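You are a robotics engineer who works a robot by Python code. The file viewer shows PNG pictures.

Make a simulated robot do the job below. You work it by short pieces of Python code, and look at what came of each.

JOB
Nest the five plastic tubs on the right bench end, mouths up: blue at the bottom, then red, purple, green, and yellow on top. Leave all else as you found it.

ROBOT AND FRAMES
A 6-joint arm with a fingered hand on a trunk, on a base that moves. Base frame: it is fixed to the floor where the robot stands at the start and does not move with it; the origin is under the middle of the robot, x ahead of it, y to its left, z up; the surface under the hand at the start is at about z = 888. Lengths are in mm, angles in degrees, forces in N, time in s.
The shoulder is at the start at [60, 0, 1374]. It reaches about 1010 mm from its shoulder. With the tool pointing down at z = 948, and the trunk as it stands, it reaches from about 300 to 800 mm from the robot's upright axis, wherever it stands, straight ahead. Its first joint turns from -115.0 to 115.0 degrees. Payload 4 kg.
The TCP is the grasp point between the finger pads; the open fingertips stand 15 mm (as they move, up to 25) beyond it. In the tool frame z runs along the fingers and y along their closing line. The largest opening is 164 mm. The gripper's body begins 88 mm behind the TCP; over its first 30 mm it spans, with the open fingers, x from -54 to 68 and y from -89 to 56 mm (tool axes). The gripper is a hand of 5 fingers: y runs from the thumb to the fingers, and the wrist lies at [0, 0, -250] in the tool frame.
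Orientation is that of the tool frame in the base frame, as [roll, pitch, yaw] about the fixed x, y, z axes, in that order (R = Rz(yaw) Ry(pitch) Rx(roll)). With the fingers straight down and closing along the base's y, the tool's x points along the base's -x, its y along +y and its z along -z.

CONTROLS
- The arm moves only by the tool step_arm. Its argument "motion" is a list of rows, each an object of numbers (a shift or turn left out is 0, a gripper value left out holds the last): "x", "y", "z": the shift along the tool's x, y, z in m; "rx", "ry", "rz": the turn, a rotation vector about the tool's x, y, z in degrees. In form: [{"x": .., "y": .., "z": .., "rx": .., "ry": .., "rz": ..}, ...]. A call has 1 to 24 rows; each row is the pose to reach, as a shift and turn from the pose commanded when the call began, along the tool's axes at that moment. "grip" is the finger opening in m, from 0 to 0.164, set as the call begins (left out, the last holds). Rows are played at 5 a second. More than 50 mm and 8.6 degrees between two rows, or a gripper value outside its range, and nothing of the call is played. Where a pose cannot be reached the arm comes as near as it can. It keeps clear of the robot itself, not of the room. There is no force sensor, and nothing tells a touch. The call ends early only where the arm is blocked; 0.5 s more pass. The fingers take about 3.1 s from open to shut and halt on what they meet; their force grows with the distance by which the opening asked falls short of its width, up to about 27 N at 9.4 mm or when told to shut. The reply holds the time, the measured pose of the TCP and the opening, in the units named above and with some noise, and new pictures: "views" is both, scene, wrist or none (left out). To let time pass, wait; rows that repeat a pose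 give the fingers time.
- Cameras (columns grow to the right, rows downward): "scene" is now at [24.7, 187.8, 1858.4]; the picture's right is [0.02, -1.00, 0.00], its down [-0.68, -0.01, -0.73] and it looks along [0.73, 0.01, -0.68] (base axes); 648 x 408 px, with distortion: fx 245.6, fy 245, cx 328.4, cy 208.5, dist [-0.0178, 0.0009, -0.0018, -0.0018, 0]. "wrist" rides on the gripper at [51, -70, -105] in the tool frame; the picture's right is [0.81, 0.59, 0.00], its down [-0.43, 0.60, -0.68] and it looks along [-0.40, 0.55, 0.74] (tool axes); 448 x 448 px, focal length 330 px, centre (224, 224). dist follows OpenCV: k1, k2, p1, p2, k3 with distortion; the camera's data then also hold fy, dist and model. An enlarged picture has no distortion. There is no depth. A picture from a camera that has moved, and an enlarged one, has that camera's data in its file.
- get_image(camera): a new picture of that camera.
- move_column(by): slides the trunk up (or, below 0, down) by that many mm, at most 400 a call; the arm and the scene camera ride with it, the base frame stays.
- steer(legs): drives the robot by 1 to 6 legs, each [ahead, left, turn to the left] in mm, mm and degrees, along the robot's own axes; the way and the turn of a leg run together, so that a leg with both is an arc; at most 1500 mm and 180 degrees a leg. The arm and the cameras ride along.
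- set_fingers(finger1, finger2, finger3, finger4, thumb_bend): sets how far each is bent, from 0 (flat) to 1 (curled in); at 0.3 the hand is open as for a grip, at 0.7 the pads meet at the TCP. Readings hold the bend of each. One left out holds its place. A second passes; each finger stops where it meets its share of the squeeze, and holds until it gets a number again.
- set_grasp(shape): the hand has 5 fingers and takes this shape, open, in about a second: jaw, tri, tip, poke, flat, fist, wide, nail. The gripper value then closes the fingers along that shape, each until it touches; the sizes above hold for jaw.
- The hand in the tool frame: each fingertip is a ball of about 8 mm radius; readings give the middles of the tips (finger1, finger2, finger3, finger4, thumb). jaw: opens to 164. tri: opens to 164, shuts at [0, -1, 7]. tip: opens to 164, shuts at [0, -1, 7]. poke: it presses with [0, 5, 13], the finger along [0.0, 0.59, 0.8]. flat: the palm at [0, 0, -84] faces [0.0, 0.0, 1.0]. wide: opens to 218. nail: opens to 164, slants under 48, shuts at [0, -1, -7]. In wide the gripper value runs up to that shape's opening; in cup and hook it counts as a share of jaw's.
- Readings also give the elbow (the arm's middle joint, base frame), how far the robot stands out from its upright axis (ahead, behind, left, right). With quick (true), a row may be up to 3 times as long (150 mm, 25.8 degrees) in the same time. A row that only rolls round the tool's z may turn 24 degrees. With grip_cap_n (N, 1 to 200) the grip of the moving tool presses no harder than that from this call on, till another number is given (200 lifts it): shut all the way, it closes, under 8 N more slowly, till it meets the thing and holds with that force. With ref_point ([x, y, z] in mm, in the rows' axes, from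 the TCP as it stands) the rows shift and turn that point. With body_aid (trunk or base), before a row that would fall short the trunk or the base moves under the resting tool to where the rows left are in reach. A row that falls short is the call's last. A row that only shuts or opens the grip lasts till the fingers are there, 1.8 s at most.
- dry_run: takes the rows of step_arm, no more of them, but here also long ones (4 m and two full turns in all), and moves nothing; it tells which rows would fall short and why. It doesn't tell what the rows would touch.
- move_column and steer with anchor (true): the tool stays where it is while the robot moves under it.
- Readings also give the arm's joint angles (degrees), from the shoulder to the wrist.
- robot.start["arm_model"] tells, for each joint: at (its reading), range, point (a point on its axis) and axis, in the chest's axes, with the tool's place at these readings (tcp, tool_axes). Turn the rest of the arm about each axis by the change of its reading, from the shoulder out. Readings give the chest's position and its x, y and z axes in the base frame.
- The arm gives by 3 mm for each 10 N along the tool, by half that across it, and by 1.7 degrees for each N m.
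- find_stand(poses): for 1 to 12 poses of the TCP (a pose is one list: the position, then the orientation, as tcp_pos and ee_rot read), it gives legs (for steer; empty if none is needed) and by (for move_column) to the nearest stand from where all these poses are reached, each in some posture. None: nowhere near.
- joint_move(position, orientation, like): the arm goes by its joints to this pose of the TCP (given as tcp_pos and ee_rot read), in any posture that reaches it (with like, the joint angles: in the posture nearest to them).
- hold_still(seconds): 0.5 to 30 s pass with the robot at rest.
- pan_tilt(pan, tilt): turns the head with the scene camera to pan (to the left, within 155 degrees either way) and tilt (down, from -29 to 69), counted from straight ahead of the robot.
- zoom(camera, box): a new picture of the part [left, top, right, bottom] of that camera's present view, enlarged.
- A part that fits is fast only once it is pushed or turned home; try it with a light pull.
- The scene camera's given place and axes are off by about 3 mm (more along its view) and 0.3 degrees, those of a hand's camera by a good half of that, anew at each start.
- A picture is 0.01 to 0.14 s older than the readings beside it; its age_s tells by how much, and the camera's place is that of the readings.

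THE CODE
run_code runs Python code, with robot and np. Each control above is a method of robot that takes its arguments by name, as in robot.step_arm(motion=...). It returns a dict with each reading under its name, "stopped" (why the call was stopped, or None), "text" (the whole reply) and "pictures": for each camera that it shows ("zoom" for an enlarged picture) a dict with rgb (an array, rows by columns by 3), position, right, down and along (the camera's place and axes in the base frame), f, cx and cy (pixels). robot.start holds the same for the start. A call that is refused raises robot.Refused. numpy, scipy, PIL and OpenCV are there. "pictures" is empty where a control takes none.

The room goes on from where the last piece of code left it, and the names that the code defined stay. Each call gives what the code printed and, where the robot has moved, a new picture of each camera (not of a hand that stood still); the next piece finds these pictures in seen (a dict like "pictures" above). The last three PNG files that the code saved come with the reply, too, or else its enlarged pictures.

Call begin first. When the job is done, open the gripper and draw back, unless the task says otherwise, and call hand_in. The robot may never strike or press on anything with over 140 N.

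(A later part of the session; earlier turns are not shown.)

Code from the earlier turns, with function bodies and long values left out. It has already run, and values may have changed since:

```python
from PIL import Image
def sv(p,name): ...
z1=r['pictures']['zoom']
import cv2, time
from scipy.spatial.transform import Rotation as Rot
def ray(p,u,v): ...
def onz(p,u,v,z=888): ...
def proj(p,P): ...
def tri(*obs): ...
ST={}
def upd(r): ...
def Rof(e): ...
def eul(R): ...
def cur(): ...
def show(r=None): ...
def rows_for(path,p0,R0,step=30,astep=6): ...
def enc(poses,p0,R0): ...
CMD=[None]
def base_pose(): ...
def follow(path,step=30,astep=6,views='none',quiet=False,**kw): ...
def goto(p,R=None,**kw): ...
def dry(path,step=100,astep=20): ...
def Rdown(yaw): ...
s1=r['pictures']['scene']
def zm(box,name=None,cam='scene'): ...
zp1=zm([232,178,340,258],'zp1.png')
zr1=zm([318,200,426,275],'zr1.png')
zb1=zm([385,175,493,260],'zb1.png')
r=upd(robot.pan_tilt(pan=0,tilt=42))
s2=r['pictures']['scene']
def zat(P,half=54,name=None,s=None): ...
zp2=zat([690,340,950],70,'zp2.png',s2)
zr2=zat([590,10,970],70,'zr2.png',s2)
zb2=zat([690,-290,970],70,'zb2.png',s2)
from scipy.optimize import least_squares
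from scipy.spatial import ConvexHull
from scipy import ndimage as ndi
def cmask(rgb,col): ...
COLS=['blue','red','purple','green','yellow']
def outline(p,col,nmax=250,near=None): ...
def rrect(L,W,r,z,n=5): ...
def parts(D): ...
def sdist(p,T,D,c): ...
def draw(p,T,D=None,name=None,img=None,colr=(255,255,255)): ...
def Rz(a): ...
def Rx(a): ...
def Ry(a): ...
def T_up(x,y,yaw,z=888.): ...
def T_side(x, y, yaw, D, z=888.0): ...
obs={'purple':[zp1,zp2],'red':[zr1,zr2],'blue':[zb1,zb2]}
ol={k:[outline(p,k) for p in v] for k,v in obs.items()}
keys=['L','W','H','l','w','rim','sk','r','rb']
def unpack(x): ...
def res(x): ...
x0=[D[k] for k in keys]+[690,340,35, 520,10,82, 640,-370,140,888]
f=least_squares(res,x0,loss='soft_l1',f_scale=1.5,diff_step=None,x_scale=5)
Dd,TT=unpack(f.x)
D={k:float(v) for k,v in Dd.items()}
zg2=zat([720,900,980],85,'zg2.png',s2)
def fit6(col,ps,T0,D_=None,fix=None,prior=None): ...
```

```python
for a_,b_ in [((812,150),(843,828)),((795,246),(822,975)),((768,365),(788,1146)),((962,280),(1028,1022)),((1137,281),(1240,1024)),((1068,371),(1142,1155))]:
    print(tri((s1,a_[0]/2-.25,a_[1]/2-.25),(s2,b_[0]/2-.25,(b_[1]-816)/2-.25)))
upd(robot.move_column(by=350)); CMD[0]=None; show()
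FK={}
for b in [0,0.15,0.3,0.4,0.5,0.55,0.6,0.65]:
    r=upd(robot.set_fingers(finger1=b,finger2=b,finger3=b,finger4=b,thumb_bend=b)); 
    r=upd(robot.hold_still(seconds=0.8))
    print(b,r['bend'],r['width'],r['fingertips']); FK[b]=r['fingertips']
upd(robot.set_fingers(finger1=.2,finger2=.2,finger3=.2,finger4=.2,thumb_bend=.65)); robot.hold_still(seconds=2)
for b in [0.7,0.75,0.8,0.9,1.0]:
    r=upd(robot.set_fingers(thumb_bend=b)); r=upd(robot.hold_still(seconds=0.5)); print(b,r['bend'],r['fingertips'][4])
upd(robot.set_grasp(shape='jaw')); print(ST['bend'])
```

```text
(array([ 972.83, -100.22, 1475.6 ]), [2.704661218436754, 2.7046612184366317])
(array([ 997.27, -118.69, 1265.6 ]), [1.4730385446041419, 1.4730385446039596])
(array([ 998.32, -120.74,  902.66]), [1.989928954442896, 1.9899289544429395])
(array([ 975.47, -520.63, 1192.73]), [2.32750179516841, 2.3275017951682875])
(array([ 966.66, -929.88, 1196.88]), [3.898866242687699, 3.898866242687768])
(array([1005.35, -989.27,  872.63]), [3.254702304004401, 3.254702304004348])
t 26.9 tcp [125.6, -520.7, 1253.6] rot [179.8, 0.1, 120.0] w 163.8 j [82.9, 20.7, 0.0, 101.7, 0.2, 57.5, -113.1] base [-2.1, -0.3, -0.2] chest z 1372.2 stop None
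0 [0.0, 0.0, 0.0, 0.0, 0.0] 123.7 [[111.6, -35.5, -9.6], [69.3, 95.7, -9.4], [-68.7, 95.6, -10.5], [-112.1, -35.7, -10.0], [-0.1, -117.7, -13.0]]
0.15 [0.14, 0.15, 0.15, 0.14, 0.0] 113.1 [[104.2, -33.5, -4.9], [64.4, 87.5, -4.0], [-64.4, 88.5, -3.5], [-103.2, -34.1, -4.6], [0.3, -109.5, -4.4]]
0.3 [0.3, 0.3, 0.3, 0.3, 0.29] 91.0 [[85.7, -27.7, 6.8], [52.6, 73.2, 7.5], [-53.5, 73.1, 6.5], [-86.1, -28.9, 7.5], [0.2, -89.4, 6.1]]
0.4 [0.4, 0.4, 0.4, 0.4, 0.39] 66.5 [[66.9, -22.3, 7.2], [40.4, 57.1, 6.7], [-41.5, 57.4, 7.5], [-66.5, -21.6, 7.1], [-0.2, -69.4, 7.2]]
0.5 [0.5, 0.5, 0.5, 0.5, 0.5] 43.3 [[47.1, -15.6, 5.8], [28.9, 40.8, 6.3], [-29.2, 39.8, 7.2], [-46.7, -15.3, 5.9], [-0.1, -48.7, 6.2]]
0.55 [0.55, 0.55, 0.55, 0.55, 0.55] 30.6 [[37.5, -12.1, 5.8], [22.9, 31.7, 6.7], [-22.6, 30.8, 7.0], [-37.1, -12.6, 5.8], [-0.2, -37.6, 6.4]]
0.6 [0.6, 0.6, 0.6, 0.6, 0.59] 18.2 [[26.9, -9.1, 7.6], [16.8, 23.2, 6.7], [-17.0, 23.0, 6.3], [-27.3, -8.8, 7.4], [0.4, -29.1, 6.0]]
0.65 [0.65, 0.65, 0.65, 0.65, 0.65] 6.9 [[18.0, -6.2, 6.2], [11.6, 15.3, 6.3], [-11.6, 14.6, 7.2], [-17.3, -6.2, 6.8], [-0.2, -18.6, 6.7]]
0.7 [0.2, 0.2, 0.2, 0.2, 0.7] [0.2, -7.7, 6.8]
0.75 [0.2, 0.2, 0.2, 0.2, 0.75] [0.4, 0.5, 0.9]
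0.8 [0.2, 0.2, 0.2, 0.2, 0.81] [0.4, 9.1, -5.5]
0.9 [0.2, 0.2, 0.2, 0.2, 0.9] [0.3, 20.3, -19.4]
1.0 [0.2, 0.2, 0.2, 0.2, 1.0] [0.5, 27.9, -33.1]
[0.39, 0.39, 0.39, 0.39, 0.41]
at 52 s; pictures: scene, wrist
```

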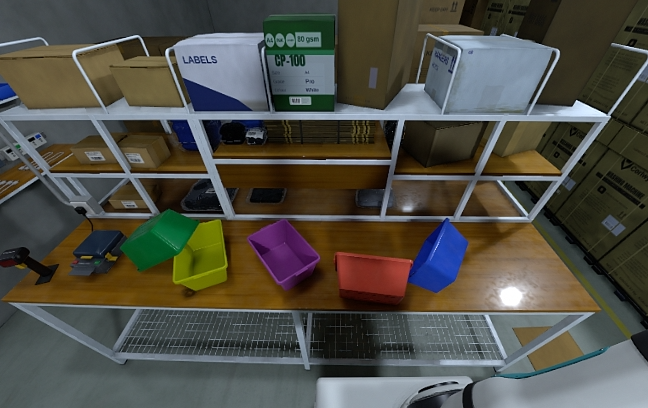

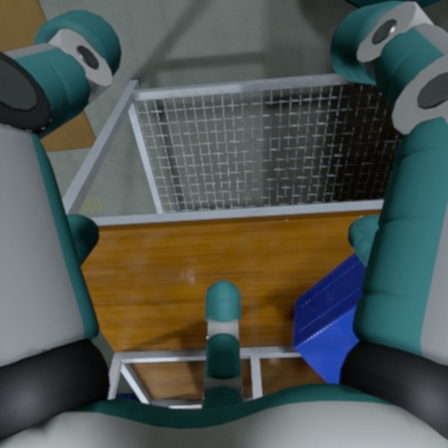

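```python
AM=robot.start['arm_model']
JI=[0,1,3,4,5,6]
AX=[np.array(AM['axis'][i])/np.linalg.norm(AM['axis'][i]) for i in JI]; PT=[np.array(AM['point'][i]) for i in JI]
Q0=np.array(AM['at'])[JI]; QR=np.array(AM['range'])[JI]
TA=np.array(AM['tool_axes']).T; u_,_,v_=np.linalg.svd(TA); TA=u_@v_
def fk(q,pts=False):
    R=np.eye(3);t=np.zeros(3);J=[]
    for a,p,d in zip(AX,PT,np.radians(q-Q0)):
        J.append((R@p+t,R@a))
        Ri=Rot.from_rotvec(a*d).as_matrix(); t=t+R@(p-Ri@p); R=R@Ri
    P=R@np.array(AM['tcp'])+t; Rt=R@TA
    return (P,Rt,J) if pts else (P,Rt)
def chest(): return np.array(ST['chest position'],float),np.array(ST['chest axes'],float).T
def qcur(): return np.array(ST['joint angles'])[JI]
def ik(p,R,q0=None,ch=None):
    cp,cR=ch or chest(); pl=cR.T@(np.array(p)-cp); Rl=cR.T@R
    q=np.array(qcur() if q0 is None else q0,float)
    for it in range(80):
        P,Rt,J=fk(q,True)
        e=np.r_[pl-P,200*Rot.from_matrix(Rl@Rt.T).as_rotvec()]
        if np.linalg.norm(e)<0.3: break
        Jm=np.array([np.r_[np.cross(a,P-o),200*a] for o,a in J]).T
        dq=np.degrees(np.linalg.solve(Jm.T@Jm+25*np.eye(6),Jm.T@e))
        dq*=min(1,12/np.abs(dq).max())
        q=np.clip(q+dq,QR[:,0],QR[:,1])
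    return q,np.linalg.norm(e)
def margin(q): return np.minimum(q-QR[:,0],QR[:,1]-q).min()
def check(path,ch=None,q0=None,start=None,verbose=True):
    p0,R0=start or base_pose(); q=qcur() if q0 is None else q0
    worst=0;mm=999;jump=0
    for k,(p,R) in enumerate(path):
        for pp,RR in rows_for([(p,R)],p0,R0,40,8):
            qn,e=ik(pp,RR,q,ch); worst=max(worst,e); mm=min(mm,margin(qn)); jump=max(jump,np.abs(qn-q).max()); q=qn
        p0,R0=np.array(p,float),R
        if verbose: print(' ',k,np.round(p),'q',q.round(),'err %.1f'%e)
    if verbose: print('  worst %.1f margin %.1f jump %.1f'%(worst,mm,jump))
    return worst,mm,jump,q
P,Rt=fk(qcur()); cp,cR=chest(); print(cR@P+cp,eul(cR@Rt))
def Rzy(z,y):
    z=np.array(z,float);z/=np.linalg.norm(z);y=np.array(y,float);y-=z*(y@z);y/=np.linalg.norm(y);return np.c_[np.cross(y,z),y,z]
Rv=Rzy([0.45,0.25,-0.85],[0,1,0.2])
path=[([420,-380,1300],Rdown(0)),([600,-50,1300],Rdown(0))]
check(path)
follow(path)
r=upd(robot.step_arm(motion=[{}]*3,grip=0.164,views='scene')); s=r['pictures']['scene']
h1=zat([600,-50,1370],75,None,s)
r=upd(robot.step_arm(motion=[{}]*12,grip=0.05,views='scene'));print(r['fingertips'],r['width']); h2=zat([600,-50,1370],75,None,s)
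r=upd(robot.step_arm(motion=[{}]*8,grip=0.0,views='scene'));print(r['fingertips'],r['width']); h3=zat([600,-50,1370],75,None,s)
upd(robot.set_grasp(shape='tri'));r=upd(robot.step_arm(motion=[{}]*12,grip=0.05,views='scene'));print(r['fingertips'],r['width']); h4=zat([600,-50,1370],75,None,s)
Image.fromarray(np.vstack([np.hstack([h1['rgb'],h2['rgb']]),np.hstack([h3['rgb'],h4['rgb']])])).save('hand.png')
```

```text
[ 123.69 -520.96 1255.12] [179.79   0.13 120.09]
  0 [ 420 -380 1300] q [  46.   18.   99.   -0.   63. -136.] err 0.0
  1 [ 600  -50 1300] q [  5.  21.  95.  -0.  65. -95.] err 0.0
  worst 0.0 margin 16.4 jump 4.3
t 58.8 tcp [601.7, -50.7, 1300.0] rot [-179.9, -0.2, 179.8] w 163.8 j [5.5, 20.8, 0.0, 94.5, 0.1, 64.9, -95.4] base [-2.1, -0.3, -0.2] chest z 1371.5 stop None
[[31.2, -9.4, 7.7], [19.6, 26.0, 6.0], [-18.4, 26.8, 5.3], [-31.5, -9.9, 6.8], [-0.2, -32.9, 6.9]] 49.5
[[5.1, 0.5, 10.1], [4.3, 9.5, 10.1], [-5.4, 10.1, 8.0], [-5.1, 1.5, 9.4], [-0.6, -6.6, 8.6]] 0.1
[[112.5, -36.1, -10.2], [19.2, 27.1, 6.3], [-18.8, 27.0, 5.9], [-113.7, -37.2, -11.0], [-0.4, -33.4, 7.3]] 49.4
at 74 s; pictures: scene, wrist, hand.png
```

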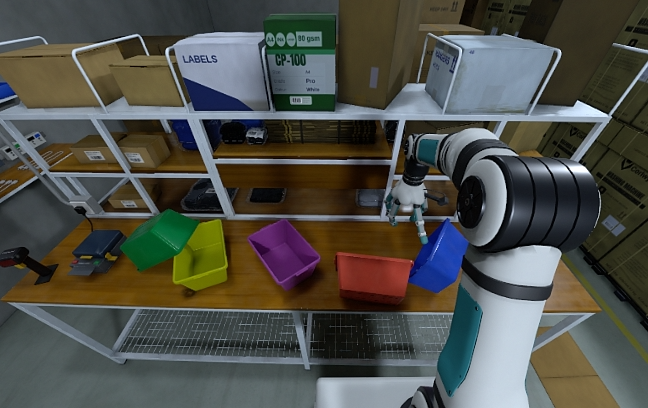

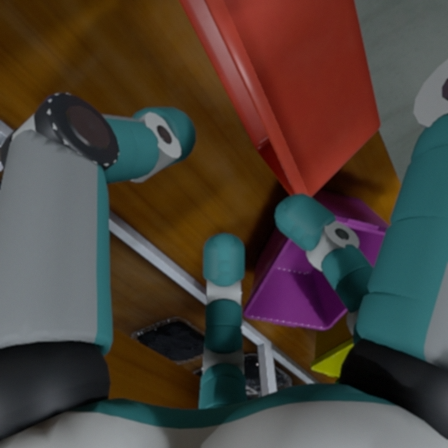

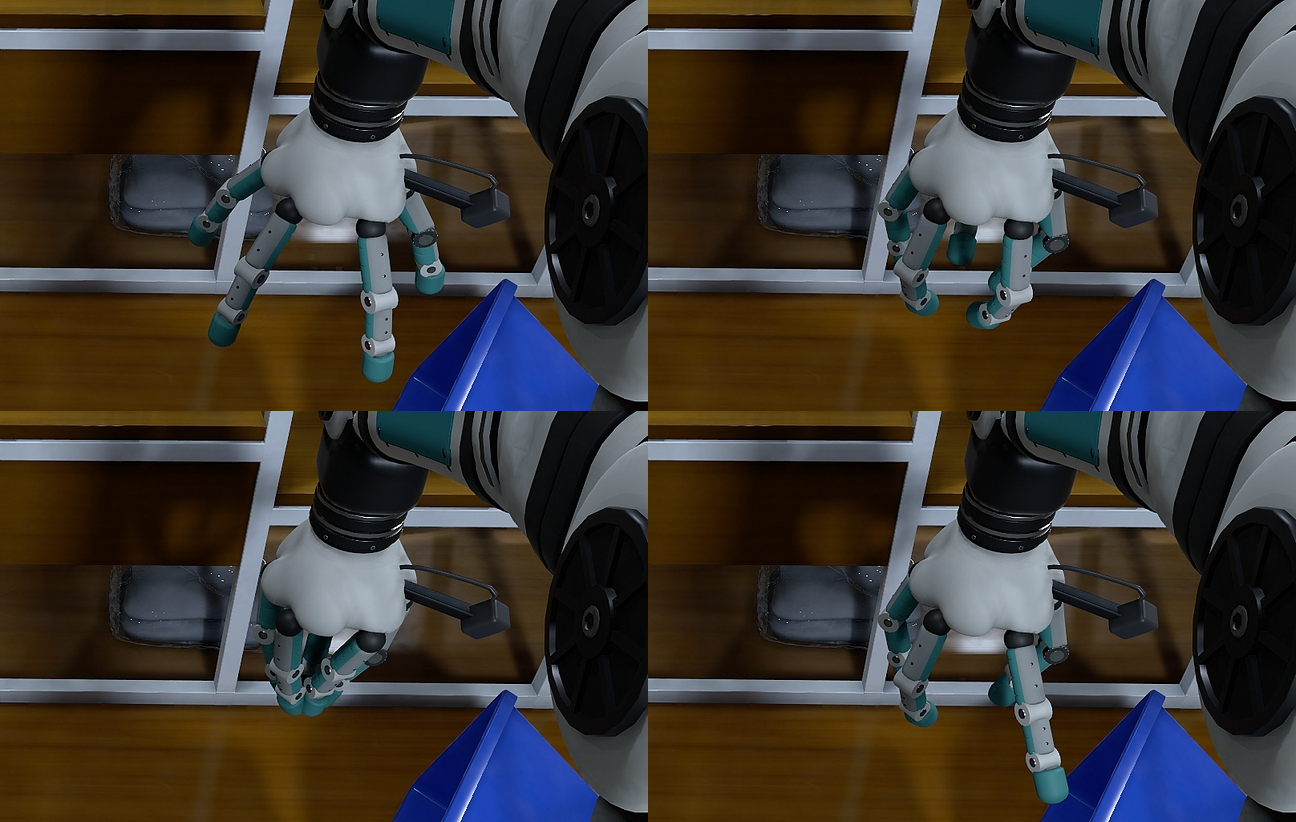

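```python
upd(robot.set_grasp(shape='jaw'))
pc=np.array([520,200,1300.]); cam=np.array(s['position']); vd=(pc+[0,-50,30]-cam); vd/=np.linalg.norm(vd)
z=np.array([-0.1,0.85,-0.45]); z-=vd*(z@vd); z/=np.linalg.norm(z)
for sg in (1,-1):
    Rv=Rzy(z,np.cross(z,sg*vd)); print(Rv); check([(pc,Rv)])
```

```text
[[ 0.68 -0.68 -0.26]
 [-0.05 -0.4   0.91]
 [-0.73 -0.61 -0.31]]
  0 [ 520.  200. 1300.] q [   5.   36.  107.   71.   81. -172.] err 370.3
  worst 370.3 margin 0.0 jump 12.2
[[-0.68  0.68 -0.26]
 [ 0.05  0.4   0.91]
 [ 0.73  0.61 -0.31]]
  0 [ 520.  200. 1300.] q [  3.  33. 105.  64.  81. -90.] err 46.9
  worst 46.9 margin 0.0 jump 7.0
at 75 s; pictures: scene, wrist
```

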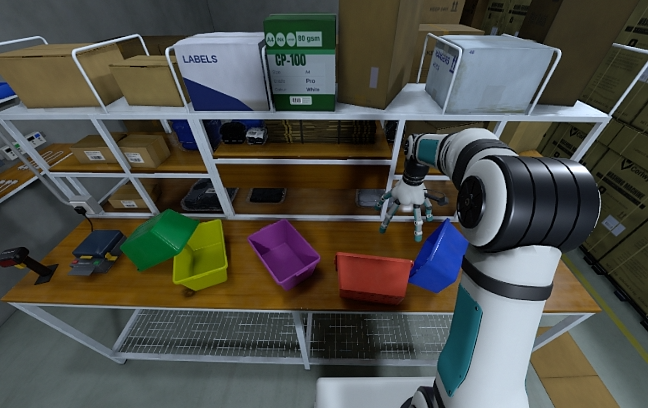

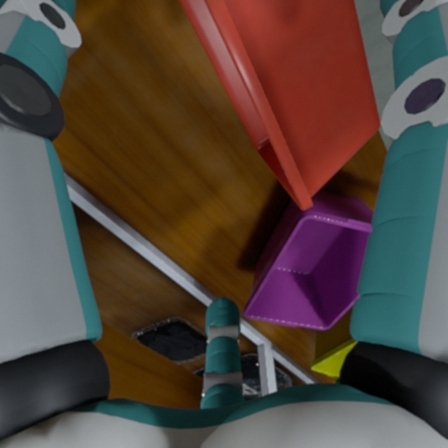

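```python
pc=np.array([600,250,1330.]); vd=(pc+[0,-50,10]-cam); vd/=np.linalg.norm(vd)
z=np.array([0.0,0.95,-0.3]); z/=np.linalg.norm(z)
z-=vd*(z@vd)*0.3; z/=np.linalg.norm(z)
Rv=Rzy(z,np.cross(z,-vd)); w=check([(pc,Rv)])
if w[0]>1:
    z=np.array([0.15,0.95,-0.3]); Rv=Rzy(z,np.cross(z,-vd)); w=check([(pc,Rv)])
if w[0]<1:
    goto(pc,Rv)
    s=robot.get_image(camera='scene')['pictures']['scene']; ims=[]
    def grid(p):
        im=p['rgb'].copy(); P,R=cur()
        for yy in range(-120,121,20):
            q=proj(p,[P+R@[0,yy,-120],P+R@[0,yy,20]]); cv2.line(im,tuple(np.round(q[0]).astype(int)),tuple(np.round(q[1]).astype(int)),(255,0,0) if yy==0 else (255,255,0),1)
        for zz in range(-120,21,20):
            q=proj(p,[P+R@[0,-120,zz],P+R@[0,120,zz]]); cv2.line(im,tuple(np.round(q[0]).astype(int)),tuple(np.round(q[1]).astype(int)),(255,0,0) if zz==0 else (255,255,0),1)
        return cv2.addWeighted(im,0.35,p['rgb'],0.65,0)
    for g in (0.164,0.13,0.07,0.0):
        upd(robot.step_arm(motion=[{}]*9,grip=g)); ims.append(grid(zat(pc+Rv@[0,0,-50],65,None,s)))
    Image.fromarray(np.vstack([np.hstack(ims[:2]),np.hstack(ims[2:])])).save('hand.png')
```

```text
0 [ 600.  250. 1330.] q [ -1.  34.  99.  77.  81. -91.] err 1.4
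  worst 1.4 margin 0.0 jump 8.1
  0 [ 600.  250. 1330.] q [ -2.  27. 109.  85.  70. -94.] err 0.0
  worst 0.0 margin 8.4 jump 9.6
t 78.4 tcp [602.8, 249.1, 1333.2] rot [111.7, -37.4, 157.2] w 163.8 j [-1.4, 26.8, 0.0, 109.1, 85.3, 70.5, -94.1] base [-2.1, -0.3, -0.2] chest z 1371.5 stop None
at 92 s; pictures: scene, wrist, hand.png
```

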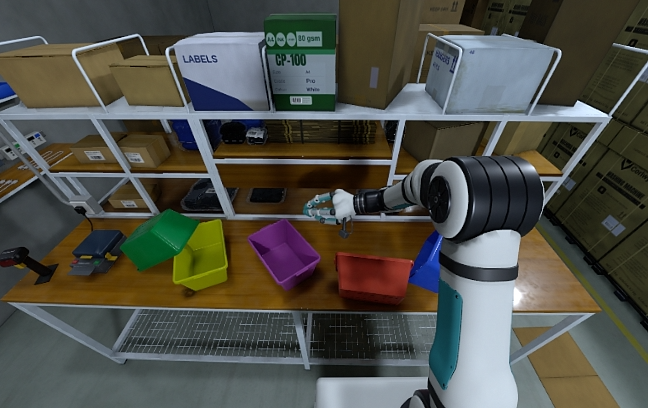

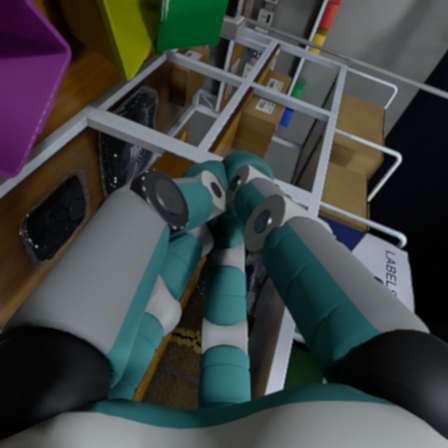

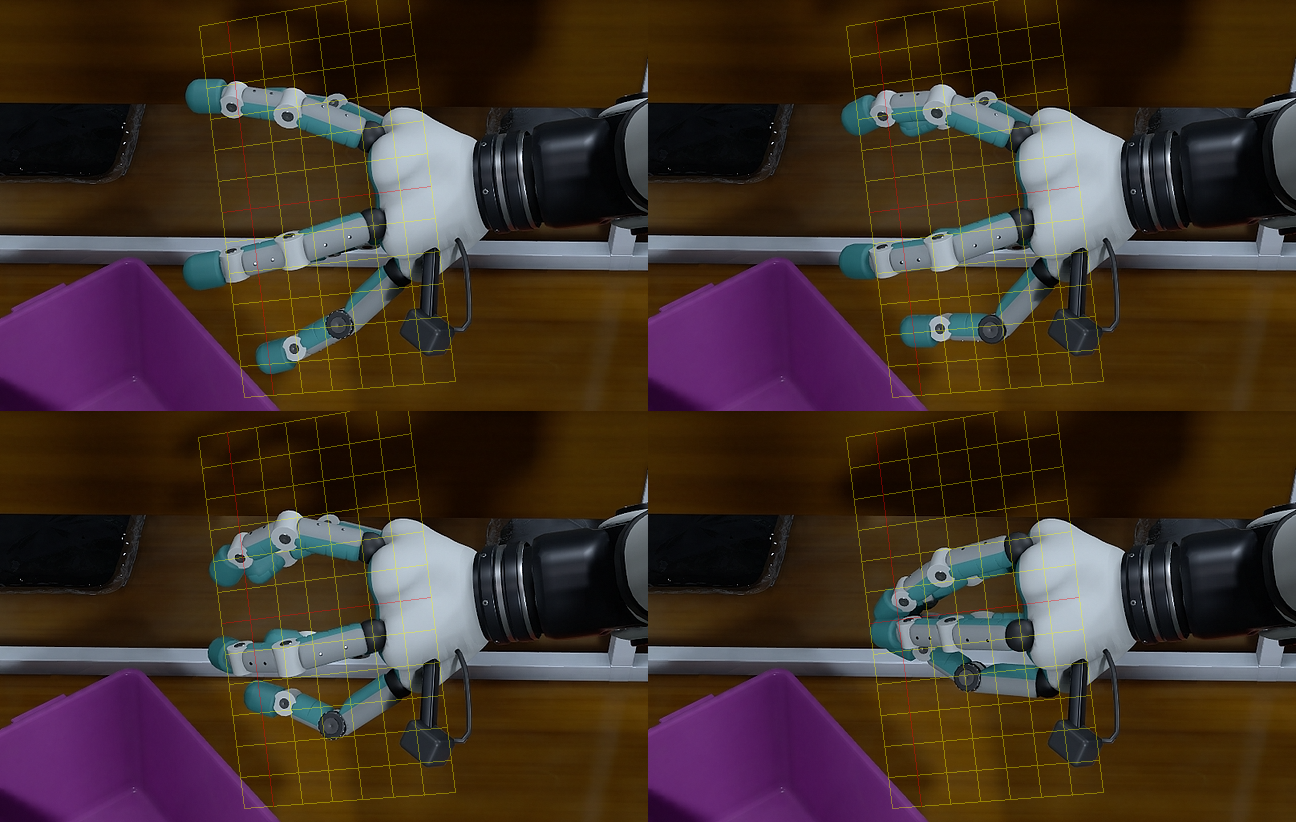

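```python
TAU=np.degrees(np.arctan2(D['W']/2-D['rim']-D['w']/2,D['H']))
def Gwall(d=55,xo=0,side=1,yo=0,tilt=0):
    t=np.radians(TAU)
    R=Rzy([0,-np.sin(t),-np.cos(t)],[0,np.cos(t),-np.sin(t)])
    top=np.array([xo,D['W']/2-D['rim']-1,D['H']])
    p=top+R[:,2]*(d-7)+R[:,1]*yo
    R=R@Rx(tilt)
    if side<0: R=Rz(180)@R; p=Rz(180)@p
    return R,p
def mul(A,B): return A[0]@B[0],A[0]@B[1]+A[1]
def inv(A): return A[0].T,-A[0].T@A[1]
def pose(T): return (T[1],T[0])
def off(T,v): return T[0],T[1]+T[0]@np.array(v,float)
def up(T,v): return T[0],T[1]+np.array(v,float)
ALLP=np.vstack(parts(D)[0])
def lowest(T): return (ALLP@T[0].T+T[1])[:,2].min()
def right_seq(T0,G,clear=45,n=5,shift=(0,0,0)):
    # turn the tub about its own x to upright, in the air; the pinch moves by 'shift' in the plane
    zt=T0[0][:,2]; rv=np.cross(zt,[0,0,1]); ang=np.arctan2(np.linalg.norm(rv),zt[2]); rv=rv/np.linalg.norm(rv)*ang
    c=np.array([0,0,55.]); c0=T0[0]@c+T0[1]; out=[]
    for i in range(n+1):
        R=Rot.from_rotvec(rv*i/n).as_matrix()@T0[0]; t=c0+np.array(shift)*i/n-R@c
        t[2]+=886+clear-lowest((R,t)); out.append((R,t))
    return out
def chest_at(x,y,z,h=0): return np.array([x+3.5,y,z]),Rz(h)
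def ik_any(p,R,ch):
    sols=[]
    for q5 in (-120,-60,0,60,120):
        for q6 in (60,-60):
            for q7 in (-120,0,120):
                pl=ch[1].T@(p-250*R[:,2]-ch[0]); q1=-np.degrees(np.arctan2(pl[1],pl[0]-59))
                q,e=ik(p,R,[q1,40,90,q5,q6,q7],ch)
                if e<0.5 and all(np.abs(q-s).max()>3 for s in sols): sols.append(q)
    return sols
G=Gwall(55); Tb=TT['blue']; Hg=mul(Tb,G)
seq=[off(Hg,[0,-12,-100]),Hg]+[mul(T,G) for T in right_seq(Tb,G,shift=(0,-40,0))]
print([np.round(T[1]) for T in seq])
def search(seq,xs,ys,zs,hs=(0,),top=8):
    out=[]
    for x in xs:
      for y in ys:
        for z in zs:
          for h in hs:
            ch=chest_at(x,y,z,h); p,R=pose(seq[0])
            pl=ch[1].T@(p-250*R[:,2]-ch[0]); q1=-np.degrees(np.arctan2(pl[1],pl[0]-59)); sols=[]
            for s0_ in ([q1,40,90,-80,60,-90],[q1,40,90,80,60,90],[q1,40,90,-80,60,90],[q1,40,90,80,60,-90],[q1,40,90,0,50,0]):
                q,e=ik(p,R,s0_,ch)
                if e<0.5 and all(np.abs(q-s).max()>3 for s in sols): sols.append(q)
            for q in sols:
                w,m,j,qe=check([pose(T) for T in seq[1:]],ch,q,pose(seq[0]),False)
                if w<0.5: out.append((min(m,margin(q)),x,y,z,h,j,q.round(),qe.round()))
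    out.sort(key=lambda a:-a[0])
    for o in out[:top]: print(o)
    return out
t0=time.time(); o=search(seq,[0,100],[0,150,300],[1300,1440]); print(time.time()-t0)
```

```text
[array([ 730., -229., 1091.]), array([ 676., -308., 1059.]), array([ 676., -308., 1104.]), array([ 662., -335., 1110.]), array([ 649., -362., 1103.]), array([ 637., -387., 1084.]), array([ 628., -408., 1055.]), array([ 622., -425., 1017.])]
7.53421688079834
at 92 s; pictures: none, as the robot has not moved
```

```python
for b in [(100,0,1440),(100,150,1440),(100,300,1440)]:
    ch=chest_at(*b); print(b)
    for T in seq:
        p,R=pose(T); pl=ch[1].T@(p-250*R[:,2]-ch[0]); q1=-np.degrees(np.arctan2(pl[1],pl[0]-59))
        q,e=ik(p,R,[q1,40,90,-60,60,0],ch); print('  ',q.round(),round(e,1), (p-250*R[:,2]).round())
P,Rt,J=fk(Q0,True); print(np.linalg.norm(J[2][0]-J[1][0]),np.linalg.norm(J[4][0]-J[2][0]))
```

```text
(100, 0, 1440)
   [  3.  88.  38. -51.  81. 137.] 91.8 [ 859.  -43. 1197.]
   [ 11.  84.  54. -56.  81. 142.] 28.0 [ 804. -122. 1165.]
   [ 11.  77.  61. -56.  81. 142.] 29.8 [ 804. -122. 1211.]
   [ 16.  66.  73. -50.  71. 138.] 0.0 [ 771. -179. 1271.]
   [ 23.  59.  80. -42.  57. 130.] 0.0 [ 730. -246. 1309.]
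   [ 31.  57.  82. -28.  46. 114.] 0.0 [ 685. -318. 1320.]
   [39. 60. 80. -7. 41. 91.] 0.0 [ 639. -392. 1304.]
   [47. 67. 72. 15. 44. 67.] 0.1 [ 596. -463. 1262.]
(100, 150, 1440)
   [ 15. 102.  11. -59.  81. 120.] 80.0 [ 859.  -43. 1197.]
   [ 23.  95.  32. -63.  81. 128.] 17.7 [ 804. -122. 1165.]
   [ 23.  86.  42. -63.  81. 129.] 13.4 [ 804. -122. 1211.]
   [ 28.  75.  53. -54.  70. 124.] 0.1 [ 771. -179. 1271.]
   [ 35.  71.  56. -41.  60. 113.] 0.2 [ 730. -246. 1309.]
   [ 42.  71.  53. -24.  55.  97.] 0.0 [ 685. -318. 1320.]
   [49. 78. 42. -5. 59. 79.] 0.0 [ 639. -392. 1304.]
   [55. 94. 18. 10. 72. 67.] 10.0 [ 596. -463. 1262.]
(100, 300, 1440)
   [ 26.  99.  16. -63.  79. 116.] 35.3 [ 859.  -43. 1197.]
   [ 33. 109.   2. -65.  80. 109.] 45.3 [ 804. -122. 1165.]
   [ 33. 106.   2. -65.  81. 106.] 31.6 [ 804. -122. 1211.]
   [ 38.  99.   6. -50.  76.  99.] 28.5 [ 771. -179. 1271.]
   [ 44.  96.   6. -34.  73.  89.] 33.9 [ 730. -246. 1309.]
   [ 50.  89.  18. -19.  67.  81.] 52.0 [ 685. -318. 1320.]
   [55. 90. 18. -4. 68. 70.] 81.8 [ 639. -392. 1304.]
   [60. 91. 18.  7. 72. 58.] 123.7 [ 596. -463. 1262.]
354.91465171221097 406.12926513611404
at 92 s; pictures: none, as the robot has not moved
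```

```python
def Gwall(d=55,xo=0,side=1,yo=0,tilt=0,psi=0):
    t=np.radians(TAU)
    R=Rzy([0,-np.sin(t),-np.cos(t)],[0,np.cos(t),-np.sin(t)])
    top=np.array([xo,D['W']/2-D['rim']-1,D['H']])
    tip=top+R[:,2]*d+R[:,1]*yo
    R=R@Ry(psi)@Rx(tilt); p=tip-7*R[:,2]
    if side<0: R=Rz(180)@R; p=Rz(180)@p
    return R,p
for psi in (20,28):
    G=Gwall(48,psi=psi); Hg=mul(Tb,G); print(psi,'tool z',Hg[0][:,2])
    seq=[off(Hg,[0,-12,-95]),Hg]+[mul(T,G) for T in right_seq(Tb,G,shift=(0,-20,0))]
    o=search(seq,[0,100],[-100,0,100],[1250,1350,1440],top=4)
```

```text
20 tool z [-0.2  -0.89 -0.4 ]
(np.float64(8.654049450767204), 100, 100, 1440, 0, np.float64(30.985654637499184), array([  9.,  72.,  76., -74.,  72., 156.]), array([54., 65., 78., 39., 26., 39.]))
(np.float64(7.43467058681486), 100, 100, 1350, 0, np.float64(21.9617739013004), array([  9.,  60.,  84., -72.,  74., 151.]), array([54., 54., 83., 33., 30., 46.]))
(np.float64(5.123861469344121), 100, 100, 1250, 0, np.float64(15.746436507358705), array([  9.,  48.,  88., -70.,  76., 144.]), array([54., 44., 85., 27., 38., 54.]))
(np.float64(4.259922598244771), 100, 0, 1440, 0, np.float64(58.5830906776922), array([ -1.,  72.,  78., -66.,  77., 158.]), array([47., 57., 96., 59., 16., 24.]))
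28 tool z [-0.07 -0.92 -0.38]
(np.float64(10.926835713181276), 100, 100, 1350, 0, np.float64(48.44216784860656), array([  8.,  56.,  95., -82.,  69., 161.]), array([54., 52., 91., 55., 22., 24.]))
(np.float64(10.707532452626978), 100, 100, 1250, 0, np.float64(25.051495047826936), array([  8.,  44.,  99., -79.,  70., 153.]), array([54., 41., 93., 41., 28., 39.]))
(np.float64(9.279808039457052), 0, 100, 1440, 0, np.float64(33.3311031438945), array([  7.,  80.,  60., -77.,  72., 150.]), array([47., 71., 68., 46., 21., 40.]))
(np.float64(8.649068455182203), 0, 100, 1350, 0, np.float64(24.46198724246873), array([  7.,  68.,  69., -76.,  72., 147.]), array([47., 60., 74., 38., 25., 48.]))
at 92 s; pictures: none, as the robot has not moved
```

```python
from scipy.spatial import cKDTree
def tubcloud():
    pts=[]
    def dense(P,st=4):
        o=[]
        for a,b in zip(P,np.roll(P,-1,0)):
            n=max(1,int(np.linalg.norm(b-a)/st)); o+= [a+(b-a)*i/n for i in range(n)]
        return np.array(o)
    top,sk,bt,bb=parts(D)[1]
    for f in np.linspace(0,1,34): pts.append(dense(bb+(bt-bb)*f))
    for f in np.linspace(0,1,4): pts.append(dense(top+(sk-top)*f))
    pts.append(dense((top+bt)/2))
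    pts.append(np.array([[x,y,0] for x in np.arange(-112,113,4) for y in np.arange(-64,65,4)]))
    pts.append(np.array([[s*x,y,z] for s in(1,-1) for x in (156,160) for y in np.arange(-32,33,4) for z in (D['H']-4,D['H']-9)]))
    return np.vstack(pts)
TC=tubcloud(); TK=cKDTree(TC)
FR=[8,43,72,89,117]; FJ=np.array([[[46,-92],[38,-41],[19,-12],[8,7]],[[46,-92],[67,-45],[51,-15],[43,7]],[[46,-92],[75,-50],[73,-16],[72,7]],[[46,-92],[72,-48],[84,-16],[89,7]],[[46,-92],[80,-53],[101,-29],[117,-11]]],float)
FA=dict(f1=-18,f2=54,f3=126,f4=198,th=-90)
def hand(rs):
    if np.isscalar(rs): rs=[rs]*5
    H={}
    for (n,a),r in zip(FA.items(),rs):
        J=np.array([[np.interp(r,FR,FJ[:,k,c]) for c in (0,1)] for k in range(4)])
        P=np.vstack([np.linspace(J[k],J[k+1],8) for k in range(3)])
        H[n]=(np.c_[P[:,0]*np.cos(np.radians(a)),P[:,0]*np.sin(np.radians(a)),P[:,1]],9.)
    H['palm']=(np.array([[r*np.cos(a),r*np.sin(a),-104] for r in (0,20,38) for a in np.linspace(0,6.28,16)]),20.)
    H['wrist']=(np.array([[0,0,z] for z in np.arange(-140,-260,-10)]),45.)
    H['cam']=(np.array([[51,-70,-105],[55,-75,-112],[40,-55,-112]],float),18.)
    return H
def clear(Th,rs,Tt):
    Tr=mul(inv(Tt),Th); return {n:round(float(TK.query(P@Tr[0].T+Tr[1])[0].min()-r),1) for n,(P,r) in hand(rs).items()}
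def clear_path(Ts,rs,Tt,n=8):
    best={}
    for A,B in zip(Ts[:-1],Ts[1:]):
        for p,R in [pose(A)]+rows_for([pose(B)],A[1],A[0],8,3):
            for k,v in clear((R,p),rs,Tt).items(): best[k]=min(best.get(k,999),v)
    return best
def hand_ext(Th,rs):
    P=[(Q@Th[0].T+Th[1],r) for Q,r in hand(rs).values()]
    return np.min([q.min(0)-r for q,r in P],0).round(),np.max([q.max(0)+r for q,r in P],0).round()
G=Gwall(48,psi=25); Hg=mul(Tb,G)
for yo in (4,7,10,13):
    ap=[off(Hg,[0,-yo,-110]),off(Hg,[0,-yo,0])]
    print(yo,clear_path(ap,62,Tb))
print('red',clear_path(ap,62,TT['red']), hand_ext(ap[0],62))
goto([520,100,1330],Rdown(0),grip=0.11)
r=upd(robot.steer(legs=[[80,100,0]])); CMD[0]=None; show()
r=upd(robot.pan_tilt(pan=-20,tilt=50))
```

```text
4 {'f1': 15.1, 'f2': 27.7, 'f3': 26.8, 'f4': 13.7, 'th': 56.5, 'palm': 15.7, 'wrist': 39.6, 'cam': 79.3}
7 {'f1': 18.1, 'f2': 24.7, 'f3': 24.1, 'f4': 16.7, 'th': 59.0, 'palm': 16.1, 'wrist': 40.1, 'cam': 81.1}
10 {'f1': 21.1, 'f2': 21.7, 'f3': 21.5, 'f4': 19.7, 'th': 61.5, 'palm': 16.7, 'wrist': 40.6, 'cam': 83.1}
13 {'f1': 24.1, 'f2': 18.7, 'f3': 18.8, 'f4': 22.7, 'th': 64.0, 'palm': 17.2, 'wrist': 41.2, 'cam': 85.1}
red {'f1': 150.6, 'f2': 141.5, 'f3': 88.4, 'f4': 38.0, 'th': 102.5, 'palm': 59.4, 'wrist': 72.2, 'cam': 134.7} (array([ 629., -237., 1024.]), array([ 795.,   77., 1234.]))
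t 97.5 tcp [522.9, 100.5, 1332.6] rot [-179.9, 0.0, -180.0] w 109.7 j [-12.1, 7.8, 0.0, 106.7, 0.0, 65.5, -77.9] base [-2.1, -0.3, -0.2] chest z 1372.8 stop None
t 99.2 tcp [603.2, 202.8, 1332.1] rot [-179.9, -0.1, -180.0] w 109.7 j [-12.1, 8.0, 0.0, 106.6, 0.0, 65.5, -77.9] base [82.7, 102.2, 0.2] chest z 1372.6 stop None
at 100 s; pictures: scene, wrist
```

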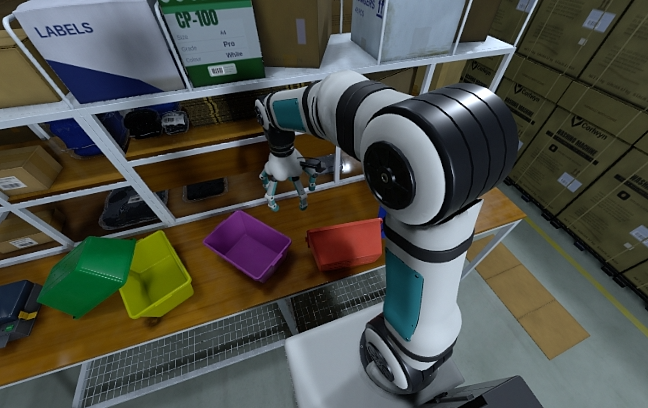

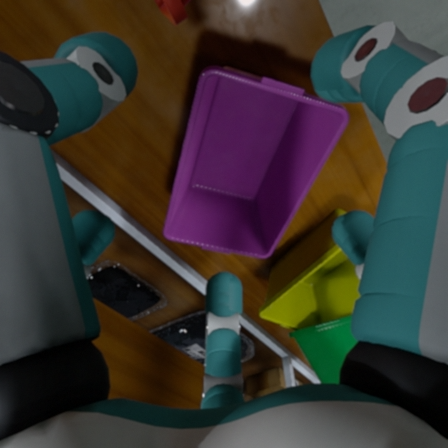

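```python
s=r['pictures']['scene']
zz=zat(TT['purple'][1]+[0,0,60],70,None,s); fit6('purple',[zz],TT['purple'],fix='flat'); print(TT['purple'][1],eul(TT['purple'][0]))
fit6('purple',[seen['wrist']],TT['purple'],fix='flat')
def fkw(q,ch=None):
    cp,cR=ch or chest(); P,R=fk(q); return cR@R,cR@P+cp
def jpath(qs,rs=62,verbose=True):
    q0=qcur(); out=[]
    for q1 in qs:
        n=int(np.ceil(np.abs(q1-q0).max()/4))+1
        out+=[fkw(q0+(q1-q0)*i/n) for i in range(1,n+1)]; q0=q1
    ex=[hand_ext(T,rs) for T in out]
    if verbose: print('hand box',np.min([e[0] for e in ex],0),np.max([e[1] for e in ex],0),len(out))
    return out
pre=up(off(Hg,[0,-10,-130]),[0,0,120])
qp,e=ik(pre[1],pre[0],[8,56,95,-80,69,155]); print(qp,e)
qm=qcur().copy(); qm[5]=100
jp=jpath([qm,qp])
print({k:min(min(clear(T,62,TT[k]).values()) for T in jp) for k in ('red','blue','purple')})
```

```text
purple t [702.17 387.22 882.65] eul [-0.    0.   37.69] med 0.55 p90 17.73
[703.1  386.82 885.44] [ 0.    0.   37.66]
purple t [704.61 392.06 885.47] eul [ 0.    0.   37.63] med 0.66 p90 1.47
[  5.09  46.4   90.45 -72.38  75.17 146.27] 0.0004050310263707406
hand box [ 489. -219. 1155.] [ 797.  312. 1628.] 66
{'red': 115.6, 'blue': 110.1, 'purple': 242.9}
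at 100 s; pictures: 086_zoom.png
```

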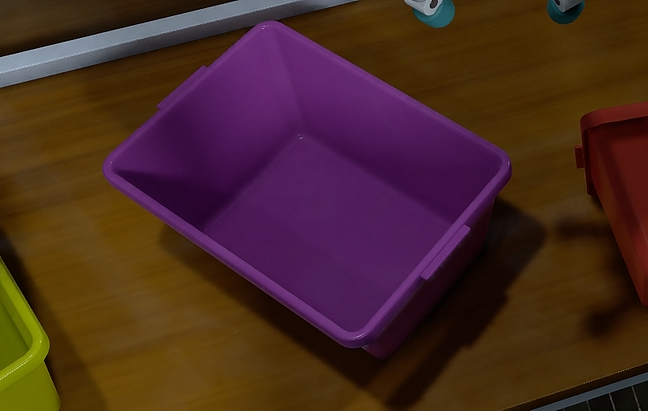

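```python
def jgo(jp,**kw):
    # thin the joint path to rows within the row limits
    p0,R0=base_pose(); keep=[]; lp,lR=p0,R0
    for i,T in enumerate(jp):
        last=i==len(jp)-1
        if last or np.linalg.norm(jp[i+1][1]-lp)>35 or np.degrees(Rot.from_matrix(lR.T@jp[i+1][0]).magnitude())>8:
            keep.append(pose(T)); lp,lR=T[1],T[0]
    return follow(keep,step=45,astep=8.3,**kw)
r=jgo(jp,views='both')
print(pre[1],eul(pre[0]))
w=r['pictures']['wrist']; draw(w,Tb,name='w.png')
```

```text
t 109.9 tcp [695.8, -180.4, 1223.5] rot [113.0, -10.4, -11.9] w 109.7 j [5.2, 46.0, 0.0, 90.8, -72.5, 75.1, 146.3] base [82.6, 102.2, 0.2] chest z 1371.0 stop None
[ 694.46 -178.97 1222.71] [113.11 -10.37 -11.87]
at 110 s; pictures: scene, wrist, w.png
```

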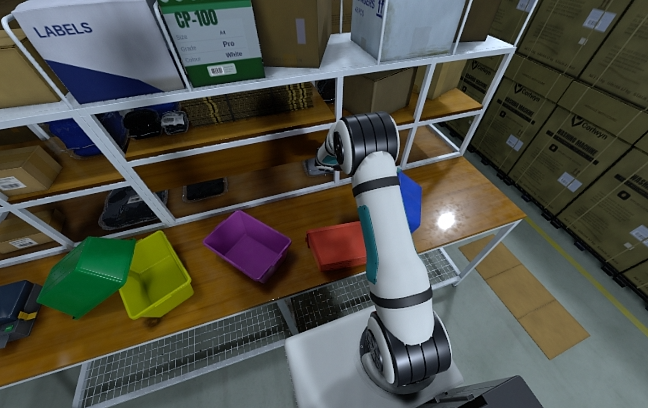

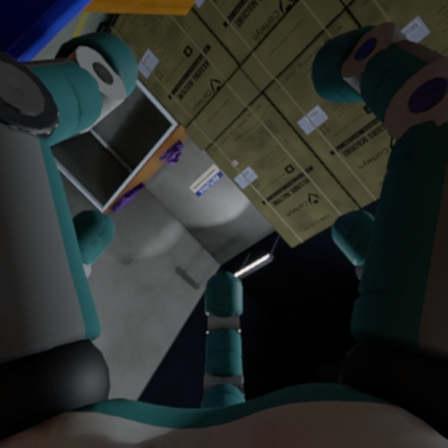

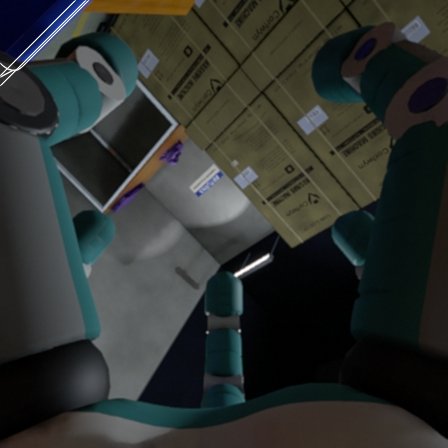

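```python
A=off(Hg,[0,-10,-115]); check([pose(A),pose(off(Hg,[0,-10,0]))])
r=follow([pose(A)],step=25,views='both'); w=r['pictures']['wrist']; draw(w,Tb,name='w.png')
```

```text
0 [ 693. -193. 1097.] q [  6.  61.  85. -76.  72. 155.] err 0.0
  1 [ 679. -298. 1053.] q [ 17.  68.  79. -85.  66. 155.] err 0.0
  worst 0.0 margin 6.8 jump 4.0
t 111.7 tcp [695.0, -193.3, 1095.8] rot [112.9, -10.4, -11.9] w 109.7 j [6.5, 61.2, 0.0, 85.1, -76.1, 71.8, 155.6] base [82.6, 102.2, 0.2] chest z 1371.0 stop None
at 112 s; pictures: scene, wrist, w.png
```

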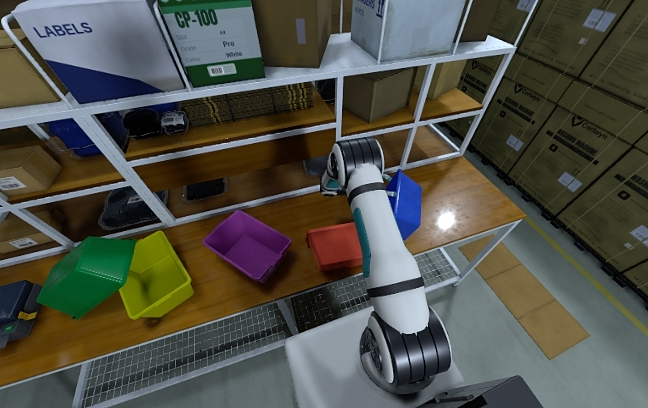

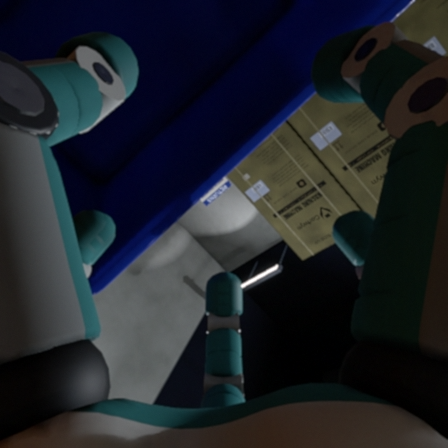

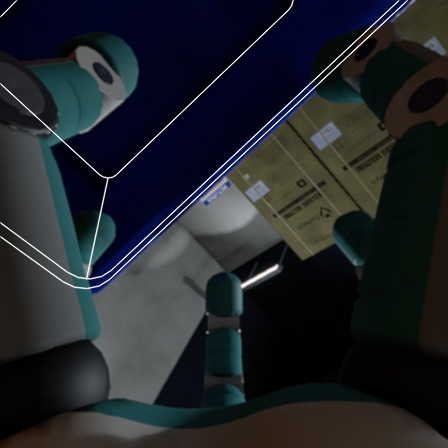

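```python
r=follow([pose(off(Hg,[0,-8,0]))],step=15,views='both'); w=r['pictures']['wrist']; i1=draw(w,Tb)
r=follow([pose(off(Hg,[0,-3,0]))]*6,grip=0.05)
r=follow([pose(off(Hg,[0,0,0]))]*10,grip=0.0,views='both'); w=r['pictures']['wrist']; i2=draw(w,Tb)
print(r['fingertips'],r['bend'])
Image.fromarray(np.hstack([i1,i2])).save('w.png')
```

```text
t 114.1 tcp [679.5, -300.5, 1053.0] rot [113.0, -10.3, -11.9] w 109.7 j [16.9, 67.7, 0.0, 79.7, -84.9, 66.0, 155.7] base [82.6, 102.2, 0.2] chest z 1371.6 stop None
t 115.8 tcp [676.2, -300.5, 1058.5] rot [113.0, -10.3, -11.9] w 50.8 j [17.0, 66.8, 0.0, 80.4, -85.0, 65.9, 155.6] base [82.6, 102.2, 0.2] chest z 1371.6 stop None
t 118.3 tcp [677.9, -300.9, 1060.7] rot [113.2, -10.4, -11.8] w 0.0 j [17.1, 66.5, 0.0, 80.7, -85.0, 65.8, 155.5] base [82.6, 102.2, 0.2] chest z 1371.6 stop None
[[9.8, -1.7, 9.9], [5.1, 8.7, 6.5], [-5.5, 9.0, 6.3], [-9.9, -2.7, 7.2], [-0.2, -4.4, 5.7]] [0.67, 0.69, 0.69, 0.68, 0.7]
at 118 s; pictures: scene, wrist, w.png
```

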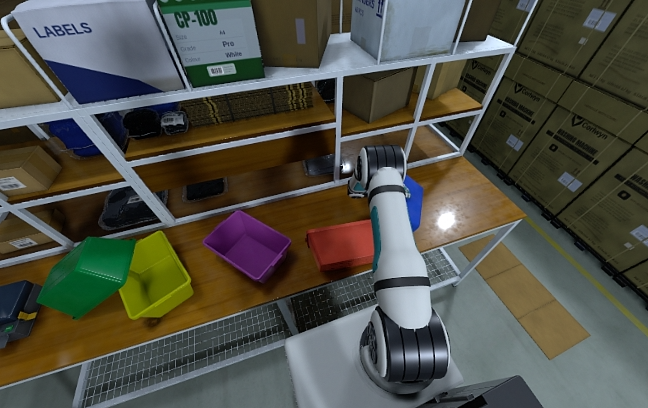

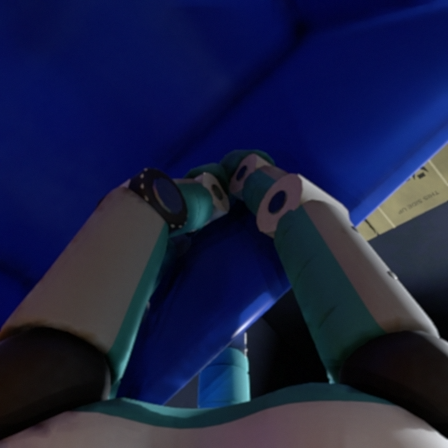

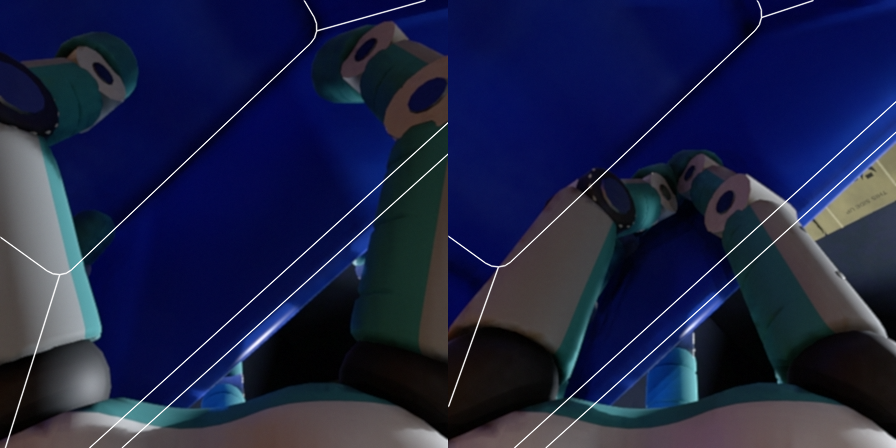

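```python
RS=right_seq(Tb,G,shift=(0,-30,0)); hs=[mul(T,G) for T in RS]
check([pose(h) for h in hs])
print([round(float(TK.query((TC@T[0].T+T[1]-TT['red'][1])@TT['red'][0])[0].min())) for T in [Tb]+RS])
r=follow([pose(hs[0])],step=12,views='both'); w=r['pictures']['wrist']; i1=draw(w,RS[0])
r=follow([pose(h) for h in hs[1:3]],step=15,astep=3.5,views='both'); w=r['pictures']['wrist']; i2=draw(w,RS[2])
print(r['fingertips'],r['bend'])
Image.fromarray(np.hstack([i1,i2])).save('w.png')
s=r['pictures']['scene']; zz=zat(RS[2][1],80,None,s); draw(zz,RS[2],name='z.png')
```

```text
0 [ 676. -301. 1107.] q [ 17.  60.  84. -84.  66. 153.] err 0.0
  1 [ 662. -328. 1114.] q [ 23.  52.  91. -80.  51. 152.] err 0.0
  2 [ 649. -354. 1108.] q [ 30.  47.  93. -72.  35. 147.] err 0.0
  3 [ 636. -377. 1090.] q [ 38.  46.  93. -52.  21. 128.] err 0.0
  4 [ 626. -398. 1061.] q [46. 50. 89.  3. 15. 75.] err 0.0
  5 [ 619. -414. 1023.] q [53. 58. 82. 43. 25. 37.] err 0.0
  worst 0.2 margin 14.8 jump 32.2
[9, 2, 1, 6, 14, 24, 38]
t 119.5 tcp [678.0, -301.8, 1106.1] rot [113.2, -10.5, -11.9] w 0.0 j [17.1, 60.5, 0.0, 84.3, -83.9, 66.0, 152.9] base [82.6, 102.2, 0.2] chest z 1371.6 stop None
t 121.8 tcp [650.0, -355.6, 1106.6] rot [142.9, -20.1, -19.8] w 0.0 j [30.3, 47.3, 0.0, 93.2, -71.4, 34.9, 145.9] base [82.6, 102.2, 0.2] chest z 1372.5 stop None
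[[9.3, -2.2, 9.6], [5.1, 8.7, 6.5], [-5.5, 9.0, 6.3], [-8.9, -3.3, 7.2], [-0.2, -4.4, 5.7]] [0.67, 0.69, 0.69, 0.68, 0.7]
at 122 s; pictures: scene, wrist, w.png, z.png
```

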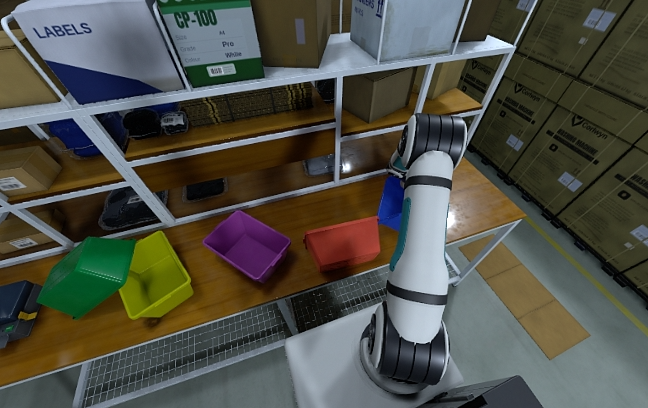

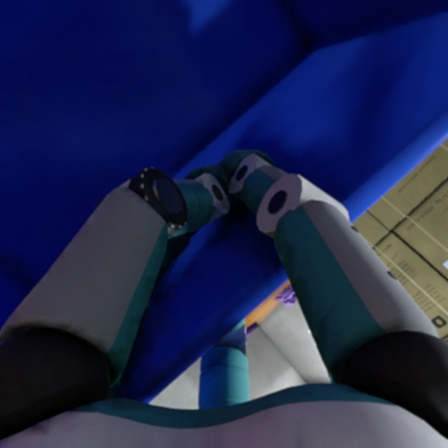

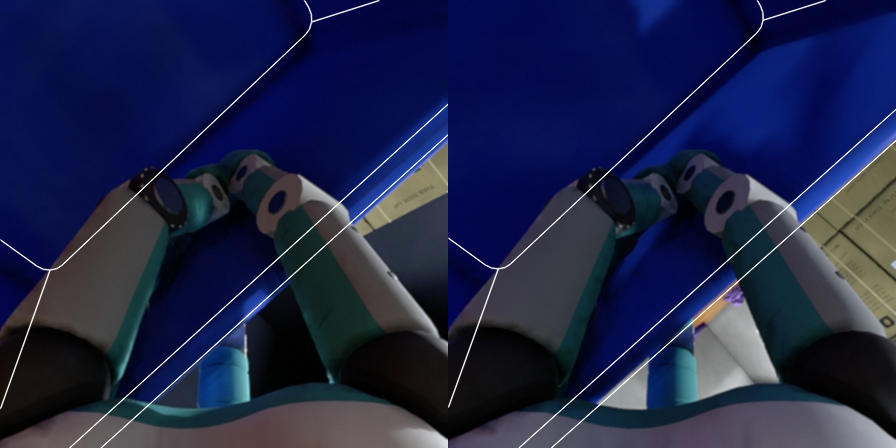

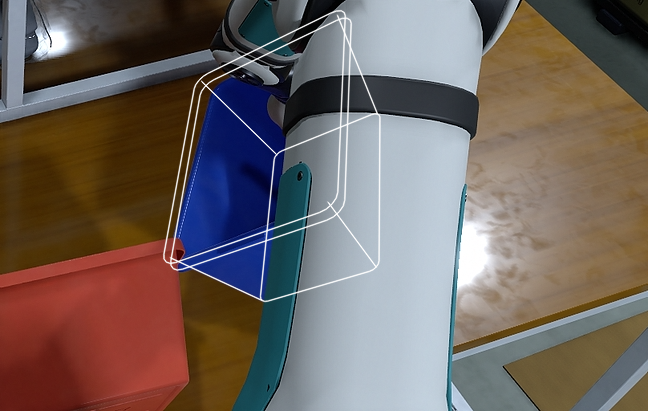

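```python
RS2=[up(T,[0,-35,15]) for T in RS]; hs=[mul(T,G) for T in RS2]
check([pose(h) for h in hs[2:]])
r=follow([pose(h) for h in hs[2:]],step=15,astep=3,views='both'); w=r['pictures']['wrist']; i1=draw(w,RS2[-1],name='w.png')
print(r['fingertips'])
for y in (-100,-300,-500,-600):
    print(y,ik(*pose(hs[-1]),qcur(),chest_at(83,y,1372)))
```

```text
0 [ 649. -389. 1123.] q [ 33.  48.  90. -69.  34. 140.] err 0.0
  1 [ 636. -412. 1105.] q [ 41.  48.  88. -44.  22. 118.] err 0.0
  2 [ 626. -433. 1076.] q [48. 52. 84.  5. 20. 71.] err 0.2
  3 [ 619. -449. 1038.] q [55. 60. 75. 38. 30. 42.] err 0.2
  worst 0.2 margin 31.7 jump 26.1
t 127.2 tcp [619.4, -451.1, 1037.3] rot [-168.5, -24.4, -39.7] w 0.0 j [55.0, 59.7, 0.0, 74.8, 37.1, 30.0, 42.2] base [82.6, 102.2, 0.2] chest z 1371.9 stop None
[[7.0, -2.6, 9.9], [5.1, 8.7, 6.5], [-5.5, 9.0, 6.3], [-8.9, -3.3, 7.2], [-0.3, -3.2, 4.4]]
-100 (array([ 41.66,  43.  , 110.22,  78.1 ,  12.77,  10.3 ]), np.float64(0.07959854938128895))
-300 (array([ 18.73,  35.15, 128.95, 164.  ,  11.26, -58.26]), np.float64(10.722859846680162))
-500 (array([-12.05,  33.49, 136.2 , 164.  ,  18.1 , -79.89]), np.float64(202.21385312124943))
-600 (array([-27.22,  34.47, 135.88, 164.  ,  20.46, -83.82]), np.float64(276.7547977641828))
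at 127 s; pictures: scene, wrist, w.png
```

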